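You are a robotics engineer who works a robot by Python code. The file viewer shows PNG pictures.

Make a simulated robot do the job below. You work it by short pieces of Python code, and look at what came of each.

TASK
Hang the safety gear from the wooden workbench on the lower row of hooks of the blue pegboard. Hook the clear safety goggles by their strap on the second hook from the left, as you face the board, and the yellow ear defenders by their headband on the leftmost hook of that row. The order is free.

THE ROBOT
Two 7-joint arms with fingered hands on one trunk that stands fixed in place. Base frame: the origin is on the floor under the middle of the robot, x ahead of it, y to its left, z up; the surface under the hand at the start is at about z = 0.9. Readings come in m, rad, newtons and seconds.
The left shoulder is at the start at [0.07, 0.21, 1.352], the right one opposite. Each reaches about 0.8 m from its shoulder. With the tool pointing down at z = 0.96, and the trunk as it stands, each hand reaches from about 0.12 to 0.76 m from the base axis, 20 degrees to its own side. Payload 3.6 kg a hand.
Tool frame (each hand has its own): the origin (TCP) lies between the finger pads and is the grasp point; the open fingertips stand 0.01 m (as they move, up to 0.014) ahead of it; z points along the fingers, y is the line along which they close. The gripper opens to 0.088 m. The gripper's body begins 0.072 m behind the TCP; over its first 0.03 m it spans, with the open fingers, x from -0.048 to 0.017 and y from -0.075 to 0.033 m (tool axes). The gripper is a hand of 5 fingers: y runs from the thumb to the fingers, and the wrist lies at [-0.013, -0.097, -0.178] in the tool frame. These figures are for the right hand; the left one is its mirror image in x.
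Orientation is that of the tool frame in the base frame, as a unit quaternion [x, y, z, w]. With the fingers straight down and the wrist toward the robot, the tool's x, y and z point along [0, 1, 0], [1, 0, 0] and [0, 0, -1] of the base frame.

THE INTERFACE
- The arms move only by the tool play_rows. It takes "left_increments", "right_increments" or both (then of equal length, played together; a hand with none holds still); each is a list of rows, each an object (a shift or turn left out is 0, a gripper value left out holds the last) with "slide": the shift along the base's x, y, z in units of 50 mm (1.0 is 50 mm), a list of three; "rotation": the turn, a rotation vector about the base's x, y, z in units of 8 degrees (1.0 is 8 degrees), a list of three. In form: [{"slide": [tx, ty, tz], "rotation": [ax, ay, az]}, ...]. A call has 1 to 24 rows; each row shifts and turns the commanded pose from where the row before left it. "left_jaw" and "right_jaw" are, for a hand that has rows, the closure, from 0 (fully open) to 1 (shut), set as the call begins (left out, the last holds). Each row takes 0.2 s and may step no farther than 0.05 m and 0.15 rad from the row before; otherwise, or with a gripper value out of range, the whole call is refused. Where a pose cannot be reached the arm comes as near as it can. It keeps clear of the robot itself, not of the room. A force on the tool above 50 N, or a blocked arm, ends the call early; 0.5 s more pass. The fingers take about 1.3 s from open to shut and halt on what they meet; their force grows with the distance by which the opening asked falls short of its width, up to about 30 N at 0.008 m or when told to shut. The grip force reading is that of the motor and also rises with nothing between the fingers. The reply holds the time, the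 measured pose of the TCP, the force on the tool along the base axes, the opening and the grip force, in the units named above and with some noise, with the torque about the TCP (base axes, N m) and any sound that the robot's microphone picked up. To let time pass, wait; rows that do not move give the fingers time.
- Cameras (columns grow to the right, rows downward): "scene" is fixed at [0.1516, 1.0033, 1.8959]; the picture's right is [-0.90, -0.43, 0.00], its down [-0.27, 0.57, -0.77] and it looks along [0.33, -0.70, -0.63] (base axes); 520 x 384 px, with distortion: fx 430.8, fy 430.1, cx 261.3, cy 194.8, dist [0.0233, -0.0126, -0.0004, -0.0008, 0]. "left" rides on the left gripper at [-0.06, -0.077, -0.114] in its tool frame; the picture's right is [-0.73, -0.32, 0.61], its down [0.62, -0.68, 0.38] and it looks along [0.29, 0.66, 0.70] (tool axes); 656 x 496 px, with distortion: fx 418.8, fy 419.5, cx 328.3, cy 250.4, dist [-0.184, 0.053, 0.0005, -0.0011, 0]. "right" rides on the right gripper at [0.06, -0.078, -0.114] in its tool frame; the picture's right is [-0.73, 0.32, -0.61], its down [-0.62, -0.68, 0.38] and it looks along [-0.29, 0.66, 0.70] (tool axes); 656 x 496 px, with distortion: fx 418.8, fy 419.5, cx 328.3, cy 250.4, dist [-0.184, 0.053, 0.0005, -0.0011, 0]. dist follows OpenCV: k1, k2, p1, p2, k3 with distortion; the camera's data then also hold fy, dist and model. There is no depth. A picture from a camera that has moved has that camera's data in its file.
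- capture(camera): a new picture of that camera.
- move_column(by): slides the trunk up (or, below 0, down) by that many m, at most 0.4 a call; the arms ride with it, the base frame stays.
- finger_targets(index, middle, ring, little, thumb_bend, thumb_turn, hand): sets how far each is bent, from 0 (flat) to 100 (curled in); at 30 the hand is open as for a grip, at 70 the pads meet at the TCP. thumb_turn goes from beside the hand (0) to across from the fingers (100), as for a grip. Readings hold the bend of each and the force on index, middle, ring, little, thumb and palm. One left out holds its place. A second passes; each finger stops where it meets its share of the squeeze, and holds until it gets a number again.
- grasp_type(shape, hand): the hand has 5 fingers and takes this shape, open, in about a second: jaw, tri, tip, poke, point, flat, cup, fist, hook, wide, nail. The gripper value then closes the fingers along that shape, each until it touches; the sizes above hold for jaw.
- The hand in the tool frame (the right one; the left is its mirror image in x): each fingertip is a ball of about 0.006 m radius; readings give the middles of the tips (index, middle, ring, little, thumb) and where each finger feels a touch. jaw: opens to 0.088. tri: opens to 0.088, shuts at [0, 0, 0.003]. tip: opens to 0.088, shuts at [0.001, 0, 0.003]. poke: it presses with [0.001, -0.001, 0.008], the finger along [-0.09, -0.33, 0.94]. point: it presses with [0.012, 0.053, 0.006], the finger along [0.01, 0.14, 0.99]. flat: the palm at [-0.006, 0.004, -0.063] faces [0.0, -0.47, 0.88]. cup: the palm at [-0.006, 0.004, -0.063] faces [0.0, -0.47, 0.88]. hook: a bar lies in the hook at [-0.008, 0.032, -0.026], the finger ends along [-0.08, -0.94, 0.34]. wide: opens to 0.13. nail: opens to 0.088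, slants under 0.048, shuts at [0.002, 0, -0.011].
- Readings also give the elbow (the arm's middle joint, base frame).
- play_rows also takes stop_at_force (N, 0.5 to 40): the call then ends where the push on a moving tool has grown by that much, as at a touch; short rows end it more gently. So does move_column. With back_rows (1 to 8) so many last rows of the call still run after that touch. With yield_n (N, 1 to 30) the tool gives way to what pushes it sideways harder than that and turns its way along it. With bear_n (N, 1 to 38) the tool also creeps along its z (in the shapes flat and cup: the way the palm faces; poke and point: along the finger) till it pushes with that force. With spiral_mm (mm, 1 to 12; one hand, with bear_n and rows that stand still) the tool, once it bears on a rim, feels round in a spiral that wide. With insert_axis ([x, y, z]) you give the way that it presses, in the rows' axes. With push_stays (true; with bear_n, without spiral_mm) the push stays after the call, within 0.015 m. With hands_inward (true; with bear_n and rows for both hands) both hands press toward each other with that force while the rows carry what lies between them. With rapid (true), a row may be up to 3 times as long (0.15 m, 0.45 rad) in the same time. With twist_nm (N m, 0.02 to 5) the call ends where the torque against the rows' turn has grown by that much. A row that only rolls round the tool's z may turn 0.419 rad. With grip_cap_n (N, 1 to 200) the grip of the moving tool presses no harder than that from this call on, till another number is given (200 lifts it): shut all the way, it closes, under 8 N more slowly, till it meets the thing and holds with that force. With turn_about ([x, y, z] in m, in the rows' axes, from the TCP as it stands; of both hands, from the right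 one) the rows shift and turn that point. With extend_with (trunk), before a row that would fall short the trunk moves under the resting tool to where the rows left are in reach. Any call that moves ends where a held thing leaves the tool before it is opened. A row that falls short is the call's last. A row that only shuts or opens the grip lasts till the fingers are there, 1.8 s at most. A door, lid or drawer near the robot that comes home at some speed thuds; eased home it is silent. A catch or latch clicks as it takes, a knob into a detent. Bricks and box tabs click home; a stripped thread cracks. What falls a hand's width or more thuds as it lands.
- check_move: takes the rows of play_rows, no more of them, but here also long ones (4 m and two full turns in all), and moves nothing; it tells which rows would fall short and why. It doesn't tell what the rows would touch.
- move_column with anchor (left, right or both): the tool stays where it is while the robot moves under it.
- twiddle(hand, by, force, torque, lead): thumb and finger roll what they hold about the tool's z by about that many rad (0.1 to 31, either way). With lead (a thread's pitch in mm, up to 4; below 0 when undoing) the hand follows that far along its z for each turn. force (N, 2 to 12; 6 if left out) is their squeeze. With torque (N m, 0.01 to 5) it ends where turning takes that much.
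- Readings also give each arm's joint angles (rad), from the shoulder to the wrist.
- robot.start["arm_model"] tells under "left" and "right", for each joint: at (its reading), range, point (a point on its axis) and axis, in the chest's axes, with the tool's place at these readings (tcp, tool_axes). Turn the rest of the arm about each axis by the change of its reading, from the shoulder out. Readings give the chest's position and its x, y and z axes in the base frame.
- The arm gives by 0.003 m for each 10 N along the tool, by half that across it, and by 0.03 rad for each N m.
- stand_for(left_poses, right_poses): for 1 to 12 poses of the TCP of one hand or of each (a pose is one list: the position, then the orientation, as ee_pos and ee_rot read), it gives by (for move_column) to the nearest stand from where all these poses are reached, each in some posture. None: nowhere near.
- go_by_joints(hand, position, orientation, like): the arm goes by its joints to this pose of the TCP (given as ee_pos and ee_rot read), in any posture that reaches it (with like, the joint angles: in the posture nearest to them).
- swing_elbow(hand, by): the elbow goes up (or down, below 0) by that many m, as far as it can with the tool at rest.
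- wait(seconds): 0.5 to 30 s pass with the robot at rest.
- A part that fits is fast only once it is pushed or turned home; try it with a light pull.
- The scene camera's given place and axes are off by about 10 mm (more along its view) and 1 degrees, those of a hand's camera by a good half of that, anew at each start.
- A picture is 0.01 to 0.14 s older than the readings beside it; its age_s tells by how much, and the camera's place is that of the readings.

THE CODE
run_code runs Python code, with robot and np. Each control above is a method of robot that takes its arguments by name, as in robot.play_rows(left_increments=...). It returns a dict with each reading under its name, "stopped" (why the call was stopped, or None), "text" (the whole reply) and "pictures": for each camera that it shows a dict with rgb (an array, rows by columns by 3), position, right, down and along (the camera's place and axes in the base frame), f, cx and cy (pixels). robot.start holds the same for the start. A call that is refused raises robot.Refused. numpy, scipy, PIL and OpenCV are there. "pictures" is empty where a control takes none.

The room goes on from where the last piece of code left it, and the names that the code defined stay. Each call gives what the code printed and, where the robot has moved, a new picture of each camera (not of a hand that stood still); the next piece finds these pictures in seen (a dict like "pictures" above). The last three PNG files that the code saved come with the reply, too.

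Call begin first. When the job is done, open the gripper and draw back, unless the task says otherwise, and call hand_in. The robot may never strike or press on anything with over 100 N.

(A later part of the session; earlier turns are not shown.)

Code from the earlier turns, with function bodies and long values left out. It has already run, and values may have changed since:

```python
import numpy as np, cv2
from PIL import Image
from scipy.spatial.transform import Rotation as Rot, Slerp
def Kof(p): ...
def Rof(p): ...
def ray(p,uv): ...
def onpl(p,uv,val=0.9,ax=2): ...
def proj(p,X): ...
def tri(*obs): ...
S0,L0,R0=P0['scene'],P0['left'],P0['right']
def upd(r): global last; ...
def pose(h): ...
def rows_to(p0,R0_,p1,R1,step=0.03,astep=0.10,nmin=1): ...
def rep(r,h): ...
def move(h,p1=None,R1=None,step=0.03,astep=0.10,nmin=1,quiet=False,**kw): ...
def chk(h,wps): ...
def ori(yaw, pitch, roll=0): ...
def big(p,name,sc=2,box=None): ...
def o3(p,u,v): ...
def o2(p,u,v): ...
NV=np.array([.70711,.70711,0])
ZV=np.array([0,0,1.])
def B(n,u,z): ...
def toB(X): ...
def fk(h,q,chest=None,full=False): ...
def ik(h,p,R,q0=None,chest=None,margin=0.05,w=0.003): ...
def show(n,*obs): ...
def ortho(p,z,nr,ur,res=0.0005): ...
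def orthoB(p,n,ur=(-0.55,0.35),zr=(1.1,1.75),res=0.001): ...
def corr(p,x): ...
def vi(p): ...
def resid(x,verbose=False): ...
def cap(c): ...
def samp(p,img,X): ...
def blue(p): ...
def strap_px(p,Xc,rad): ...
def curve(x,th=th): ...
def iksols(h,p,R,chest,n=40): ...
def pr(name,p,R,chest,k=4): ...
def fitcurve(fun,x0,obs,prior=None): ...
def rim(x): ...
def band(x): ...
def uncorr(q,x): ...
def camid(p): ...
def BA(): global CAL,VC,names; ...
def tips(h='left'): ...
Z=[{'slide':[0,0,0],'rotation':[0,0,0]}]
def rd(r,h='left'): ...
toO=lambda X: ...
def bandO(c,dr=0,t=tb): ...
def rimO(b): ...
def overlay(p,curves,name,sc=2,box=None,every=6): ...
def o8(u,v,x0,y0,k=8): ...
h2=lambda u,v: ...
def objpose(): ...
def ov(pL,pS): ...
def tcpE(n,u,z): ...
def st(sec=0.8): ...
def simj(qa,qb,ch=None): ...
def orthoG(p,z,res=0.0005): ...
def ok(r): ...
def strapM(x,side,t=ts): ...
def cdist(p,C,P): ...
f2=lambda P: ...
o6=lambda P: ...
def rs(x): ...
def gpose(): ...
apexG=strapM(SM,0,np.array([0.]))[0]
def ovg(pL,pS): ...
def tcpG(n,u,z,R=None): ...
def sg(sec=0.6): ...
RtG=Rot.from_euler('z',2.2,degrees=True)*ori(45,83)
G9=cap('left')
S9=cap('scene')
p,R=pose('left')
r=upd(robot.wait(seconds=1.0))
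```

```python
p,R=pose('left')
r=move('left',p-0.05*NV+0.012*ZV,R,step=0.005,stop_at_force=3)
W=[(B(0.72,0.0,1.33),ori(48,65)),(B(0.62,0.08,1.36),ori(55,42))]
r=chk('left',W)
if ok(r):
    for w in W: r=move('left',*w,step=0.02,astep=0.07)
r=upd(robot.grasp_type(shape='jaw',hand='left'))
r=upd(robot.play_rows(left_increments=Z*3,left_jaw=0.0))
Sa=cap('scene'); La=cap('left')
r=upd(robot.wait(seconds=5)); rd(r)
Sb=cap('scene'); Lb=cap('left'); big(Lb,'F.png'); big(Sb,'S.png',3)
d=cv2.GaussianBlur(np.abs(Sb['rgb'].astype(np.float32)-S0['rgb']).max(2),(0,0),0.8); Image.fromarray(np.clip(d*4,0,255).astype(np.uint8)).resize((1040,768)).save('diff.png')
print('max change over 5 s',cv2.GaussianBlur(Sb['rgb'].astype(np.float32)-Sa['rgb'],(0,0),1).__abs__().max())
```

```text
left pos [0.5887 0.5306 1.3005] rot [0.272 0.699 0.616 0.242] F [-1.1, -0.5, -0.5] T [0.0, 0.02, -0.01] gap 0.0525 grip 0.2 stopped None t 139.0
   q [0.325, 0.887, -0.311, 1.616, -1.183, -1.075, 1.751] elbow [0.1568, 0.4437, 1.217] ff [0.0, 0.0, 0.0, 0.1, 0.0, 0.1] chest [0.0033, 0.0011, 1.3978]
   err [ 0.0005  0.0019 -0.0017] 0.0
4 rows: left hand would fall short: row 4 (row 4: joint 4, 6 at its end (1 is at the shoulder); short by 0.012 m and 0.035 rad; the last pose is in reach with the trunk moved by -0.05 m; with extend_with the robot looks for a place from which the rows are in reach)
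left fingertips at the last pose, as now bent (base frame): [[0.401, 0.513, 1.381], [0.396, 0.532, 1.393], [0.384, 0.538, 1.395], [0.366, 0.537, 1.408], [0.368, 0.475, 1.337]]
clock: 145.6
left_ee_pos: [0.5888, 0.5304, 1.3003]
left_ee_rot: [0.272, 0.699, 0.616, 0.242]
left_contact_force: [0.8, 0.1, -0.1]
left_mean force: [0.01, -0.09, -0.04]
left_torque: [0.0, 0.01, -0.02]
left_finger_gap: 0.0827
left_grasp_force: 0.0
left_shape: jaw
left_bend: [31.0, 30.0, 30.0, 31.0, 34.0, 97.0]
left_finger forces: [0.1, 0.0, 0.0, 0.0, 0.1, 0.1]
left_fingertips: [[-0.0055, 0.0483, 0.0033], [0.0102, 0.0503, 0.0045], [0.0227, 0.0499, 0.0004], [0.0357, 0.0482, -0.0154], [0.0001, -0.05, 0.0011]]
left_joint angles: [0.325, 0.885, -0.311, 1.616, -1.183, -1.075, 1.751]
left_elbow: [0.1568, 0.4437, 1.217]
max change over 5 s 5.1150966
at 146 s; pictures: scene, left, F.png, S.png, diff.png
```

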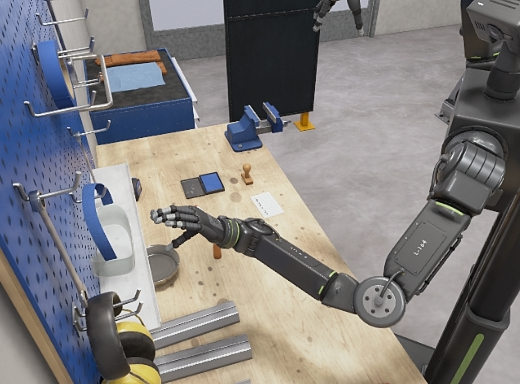

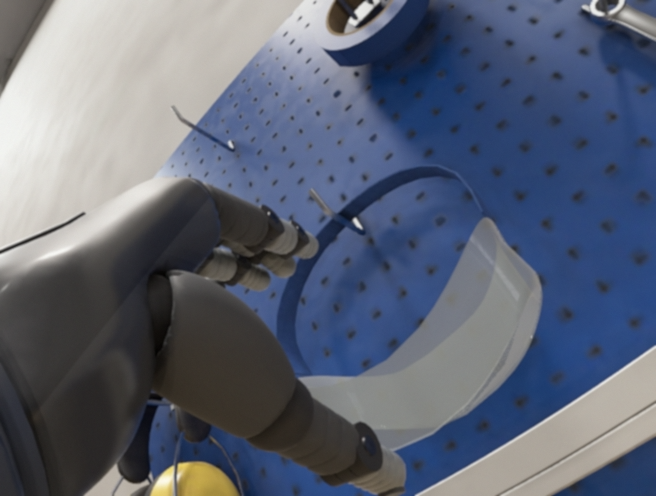

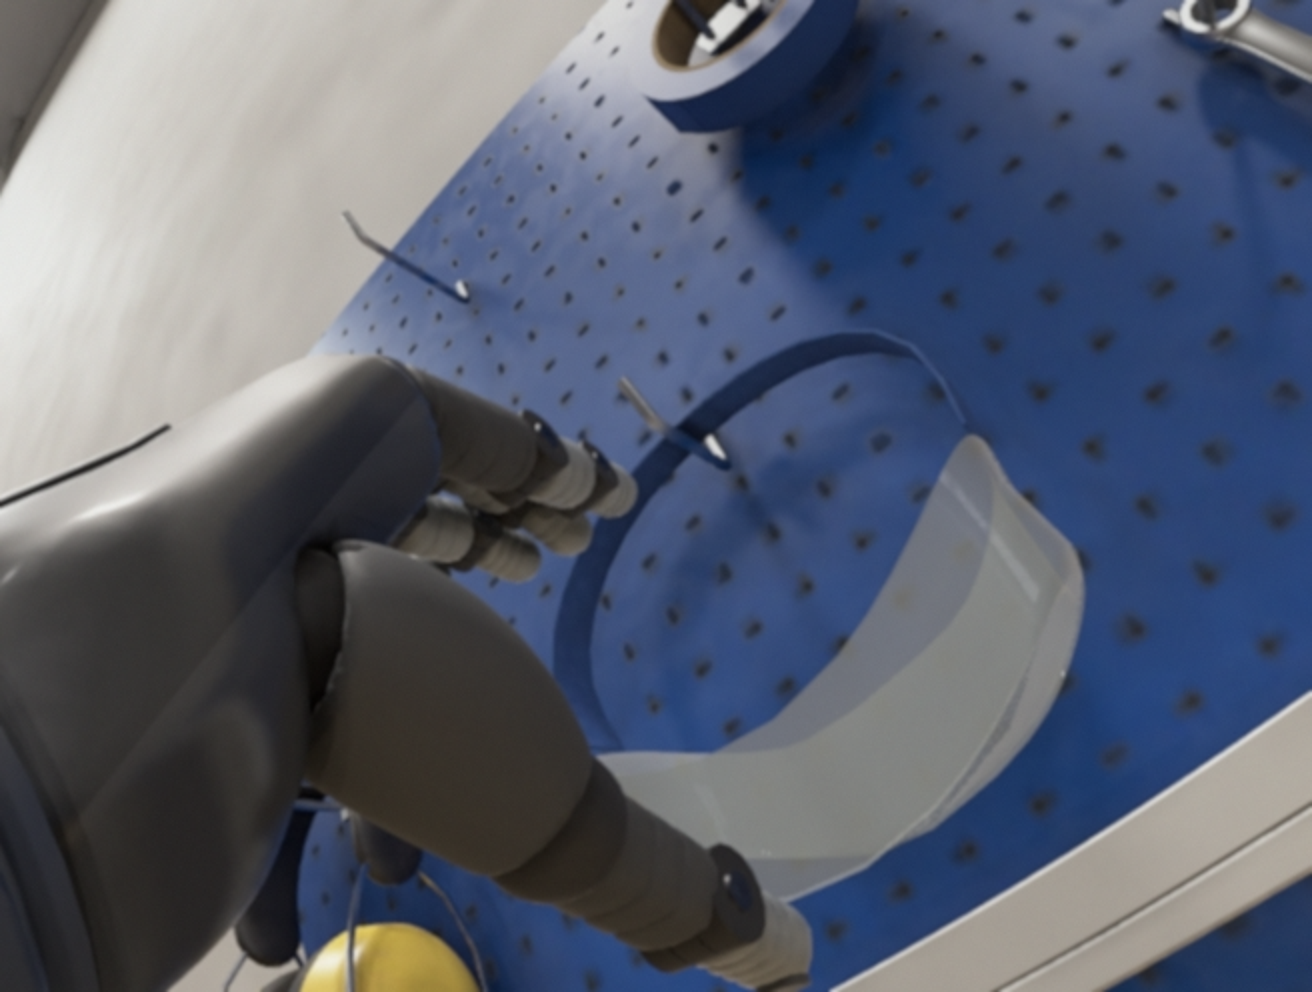

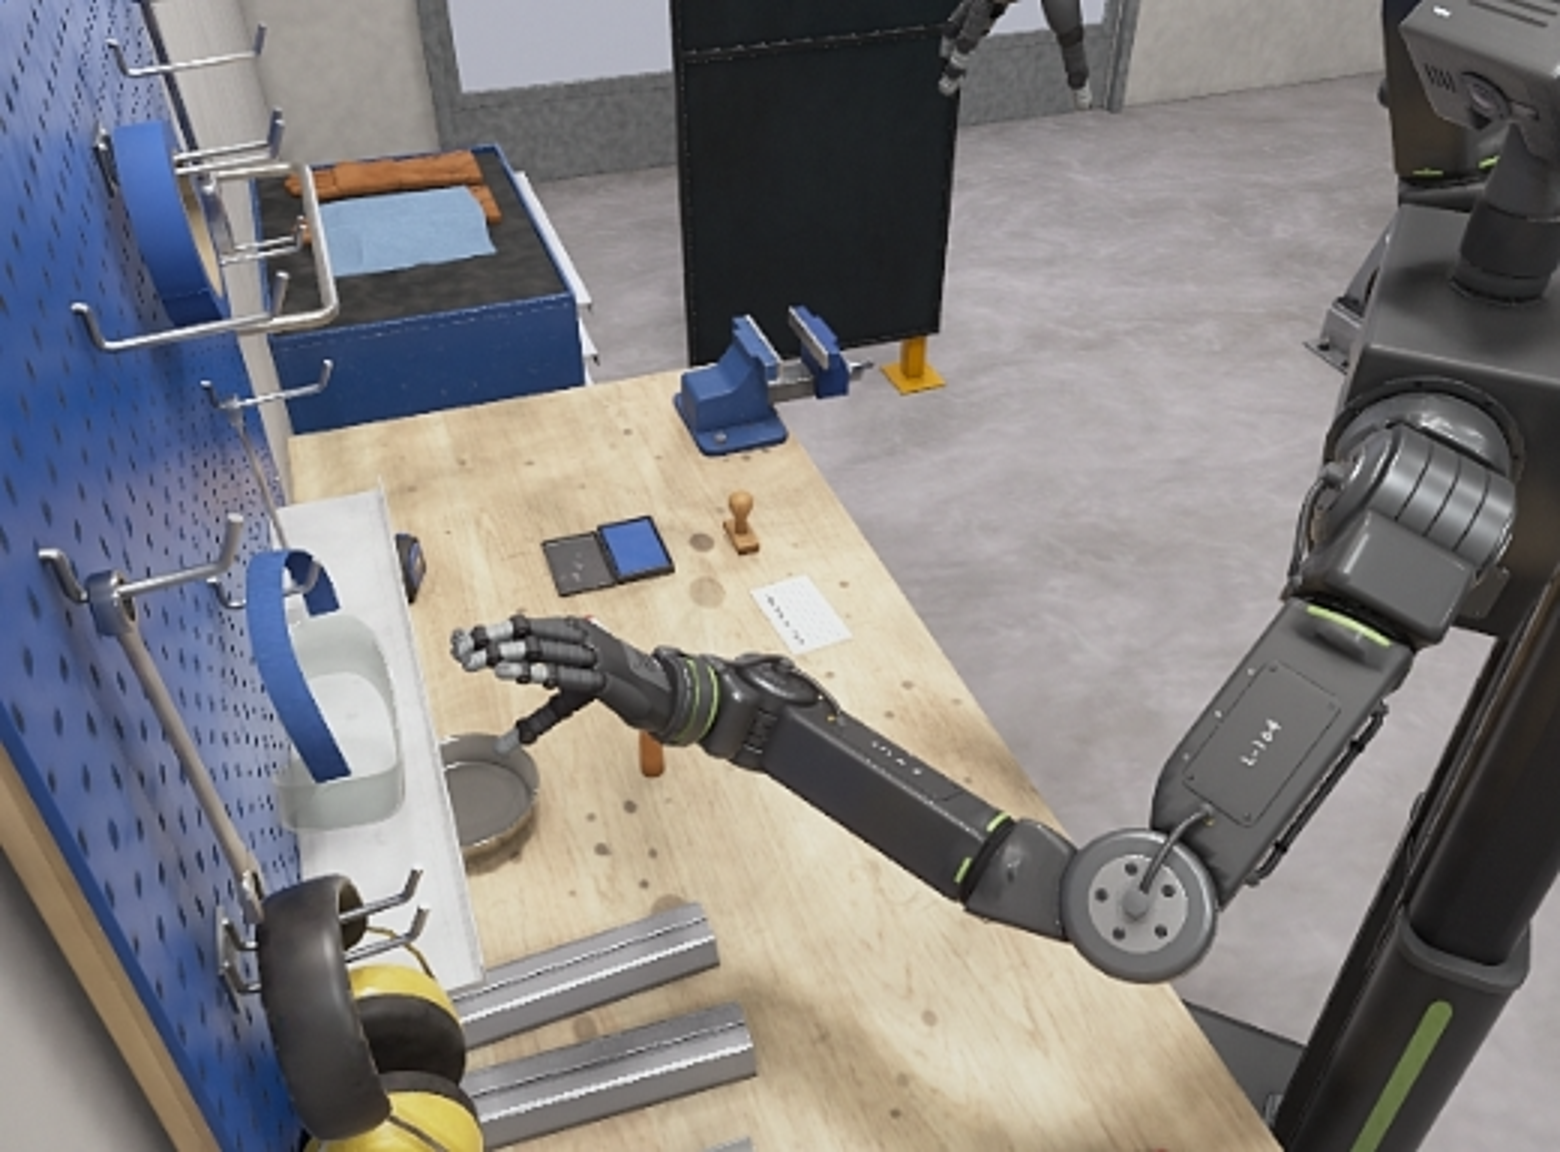

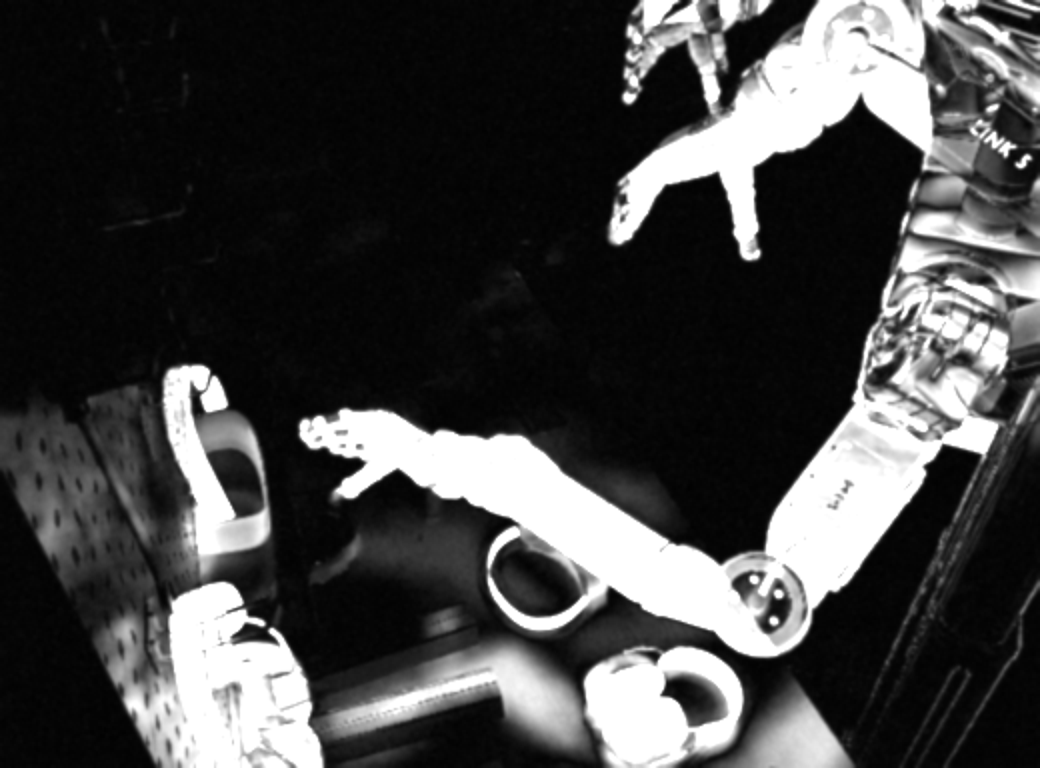

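```python
for W in ([(B(0.72,0.0,1.32),ori(46,65)),(B(0.64,0.07,1.30),ori(48,45))],[(B(0.72,0.0,1.32),ori(46,65)),(B(0.66,0.06,1.32),ori(48,48))],[(B(0.72,0.0,1.33),ori(48,65))]):
    r=chk('left',W)
    if ok(r):
        for w in W: r=move('left',*w,step=0.02,astep=0.07)
        break
r=upd(robot.wait(seconds=3)); rd(r)
Lb=cap('left'); big(Lb,'F.png'); Image.fromarray(orthoB(Lb,0.89,ur=(-0.35,0.35),zr=(1.15,1.7),res=0.0006)).save('Fo.png')
```

```text
4 rows: every row is in reach
left fingertips at the last pose, as now bent (base frame): [[0.431, 0.525, 1.333], [0.421, 0.537, 1.334], [0.41, 0.543, 1.337], [0.391, 0.543, 1.347], [0.38, 0.476, 1.265]]
left pos [0.5098 0.5092 1.3183] rot [0.317 0.782 0.498 0.201] F [0.3, 0.4, 0.0] T [-0.05, 0.01, -0.05] gap 0.0825 grip 0.1 stopped None t 147.3
   q [-0.037, 1.021, 0.059, 2.129, -0.595, -1.218, 1.332] elbow [0.0914, 0.4739, 1.2375] ff [0.0, 0.1, 0.1, 0.0, 0.0, 0.1] chest [0.0032, 0.0011, 1.3983]
   err [ 0.0007  0.0001 -0.0017] 0.12485234238129103
left pos [0.4021 0.5017 1.3023] rot [0.333 0.862 0.359 0.136] F [-0.3, 0.3, 0.5] T [0.02, -0.02, -0.01] gap 0.0825 grip 0.1 stopped None t 149.0
   q [-0.316, 0.799, 0.574, 2.489, -0.113, -1.415, 0.89] elbow [0.029, 0.4411, 1.1987] ff [0.0, 0.0, 0.1, 0.0, 0.0, 0.0] chest [0.0025, 0.0019, 1.3953]
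   err [-0.001  -0.0003  0.0023] 0.31994324244431654
clock: 152.0
left_ee_pos: [0.4024, 0.5019, 1.3026]
left_ee_rot: [0.333, 0.862, 0.359, 0.136]
left_contact_force: [-0.3, -0.5, -0.1]
left_mean force: [0.11, -0.03, -0.02]
left_torque: [-0.03, -0.03, -0.03]
left_finger_gap: 0.0825
left_grasp_force: 0.0
left_shape: jaw
left_bend: [31.0, 30.0, 30.0, 31.0, 34.0, 97.0]
left_finger forces: [0.0, 0.0, 0.1, 0.0, 0.0, 0.0]
left_fingertips: [[-0.0049, 0.0486, 0.0028], [0.0102, 0.0503, 0.0045], [0.0227, 0.0499, 0.0004], [0.0357, 0.0482, -0.0154], [0.0001, -0.05, 0.0011]]
left_joint angles: [-0.314, 0.799, 0.572, 2.489, -0.113, -1.415, 0.89]
left_elbow: [0.0299, 0.4418, 1.1945]
at 152 s; pictures: scene, left, F.png, Fo.png
```

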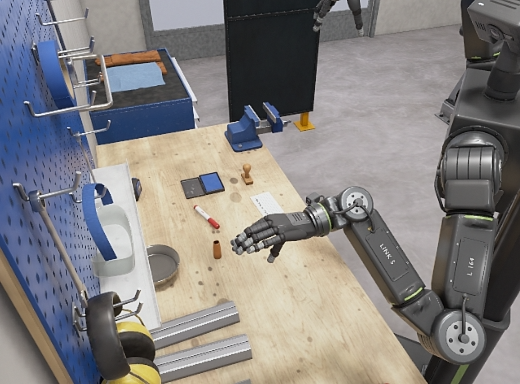

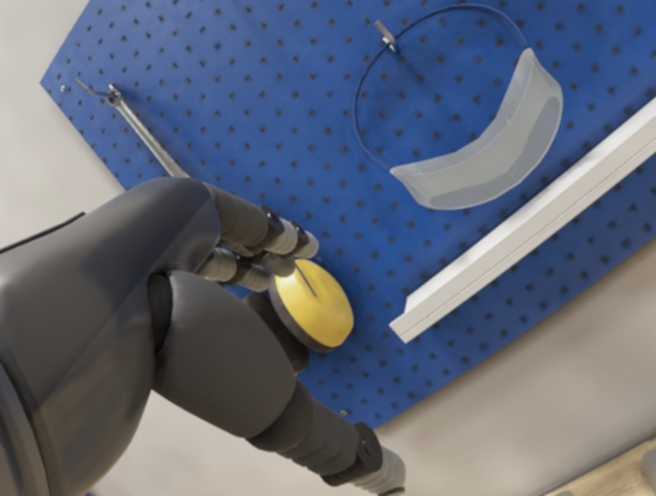

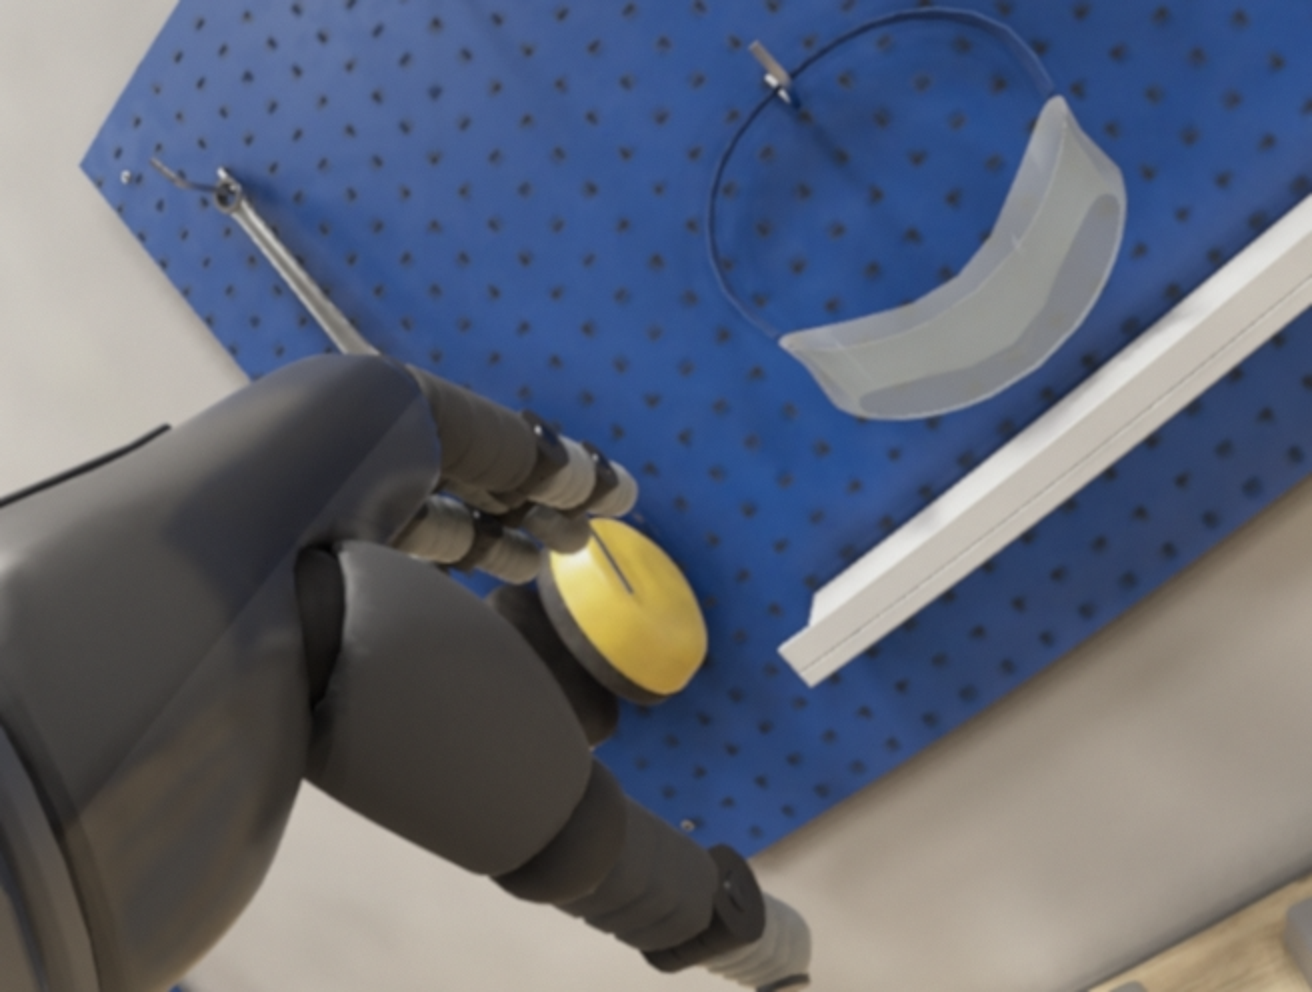

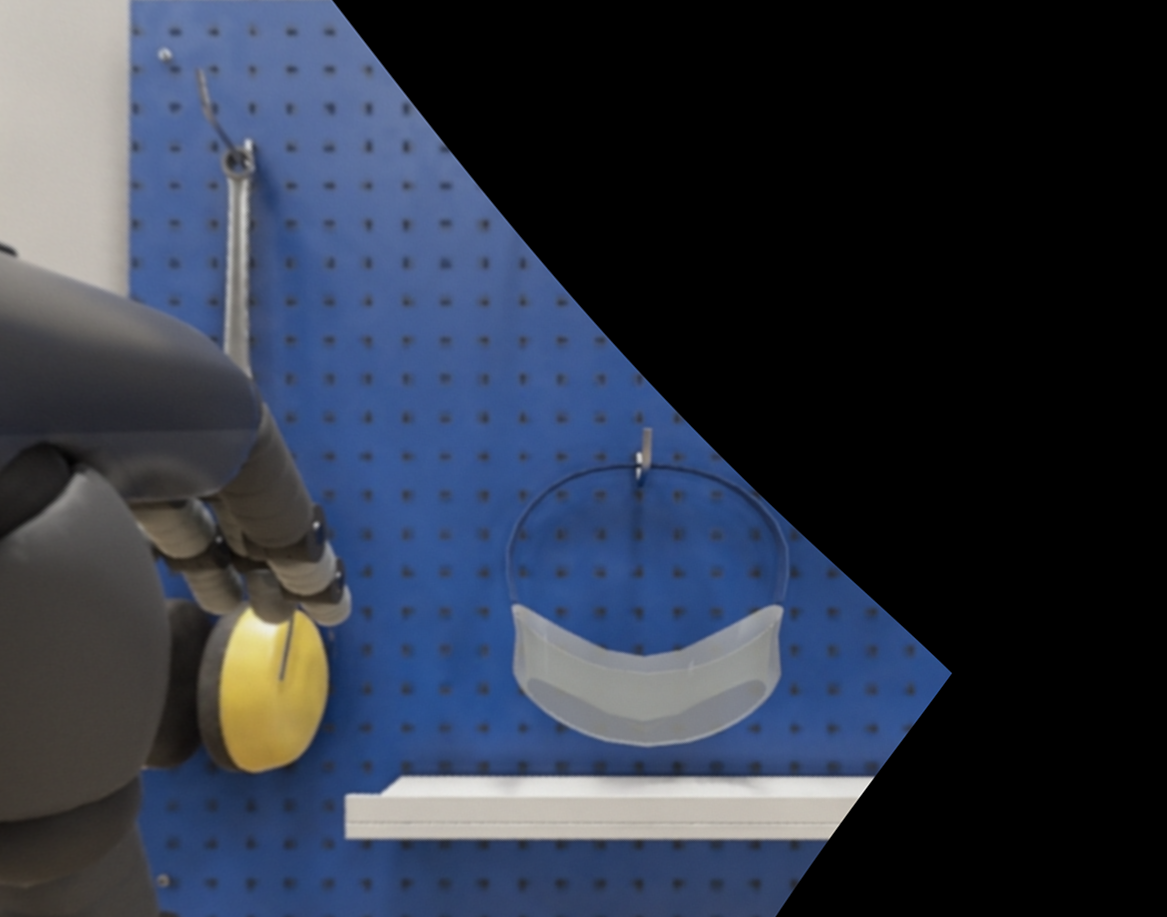

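Request:
hand_in()

```text
Handed in.
```

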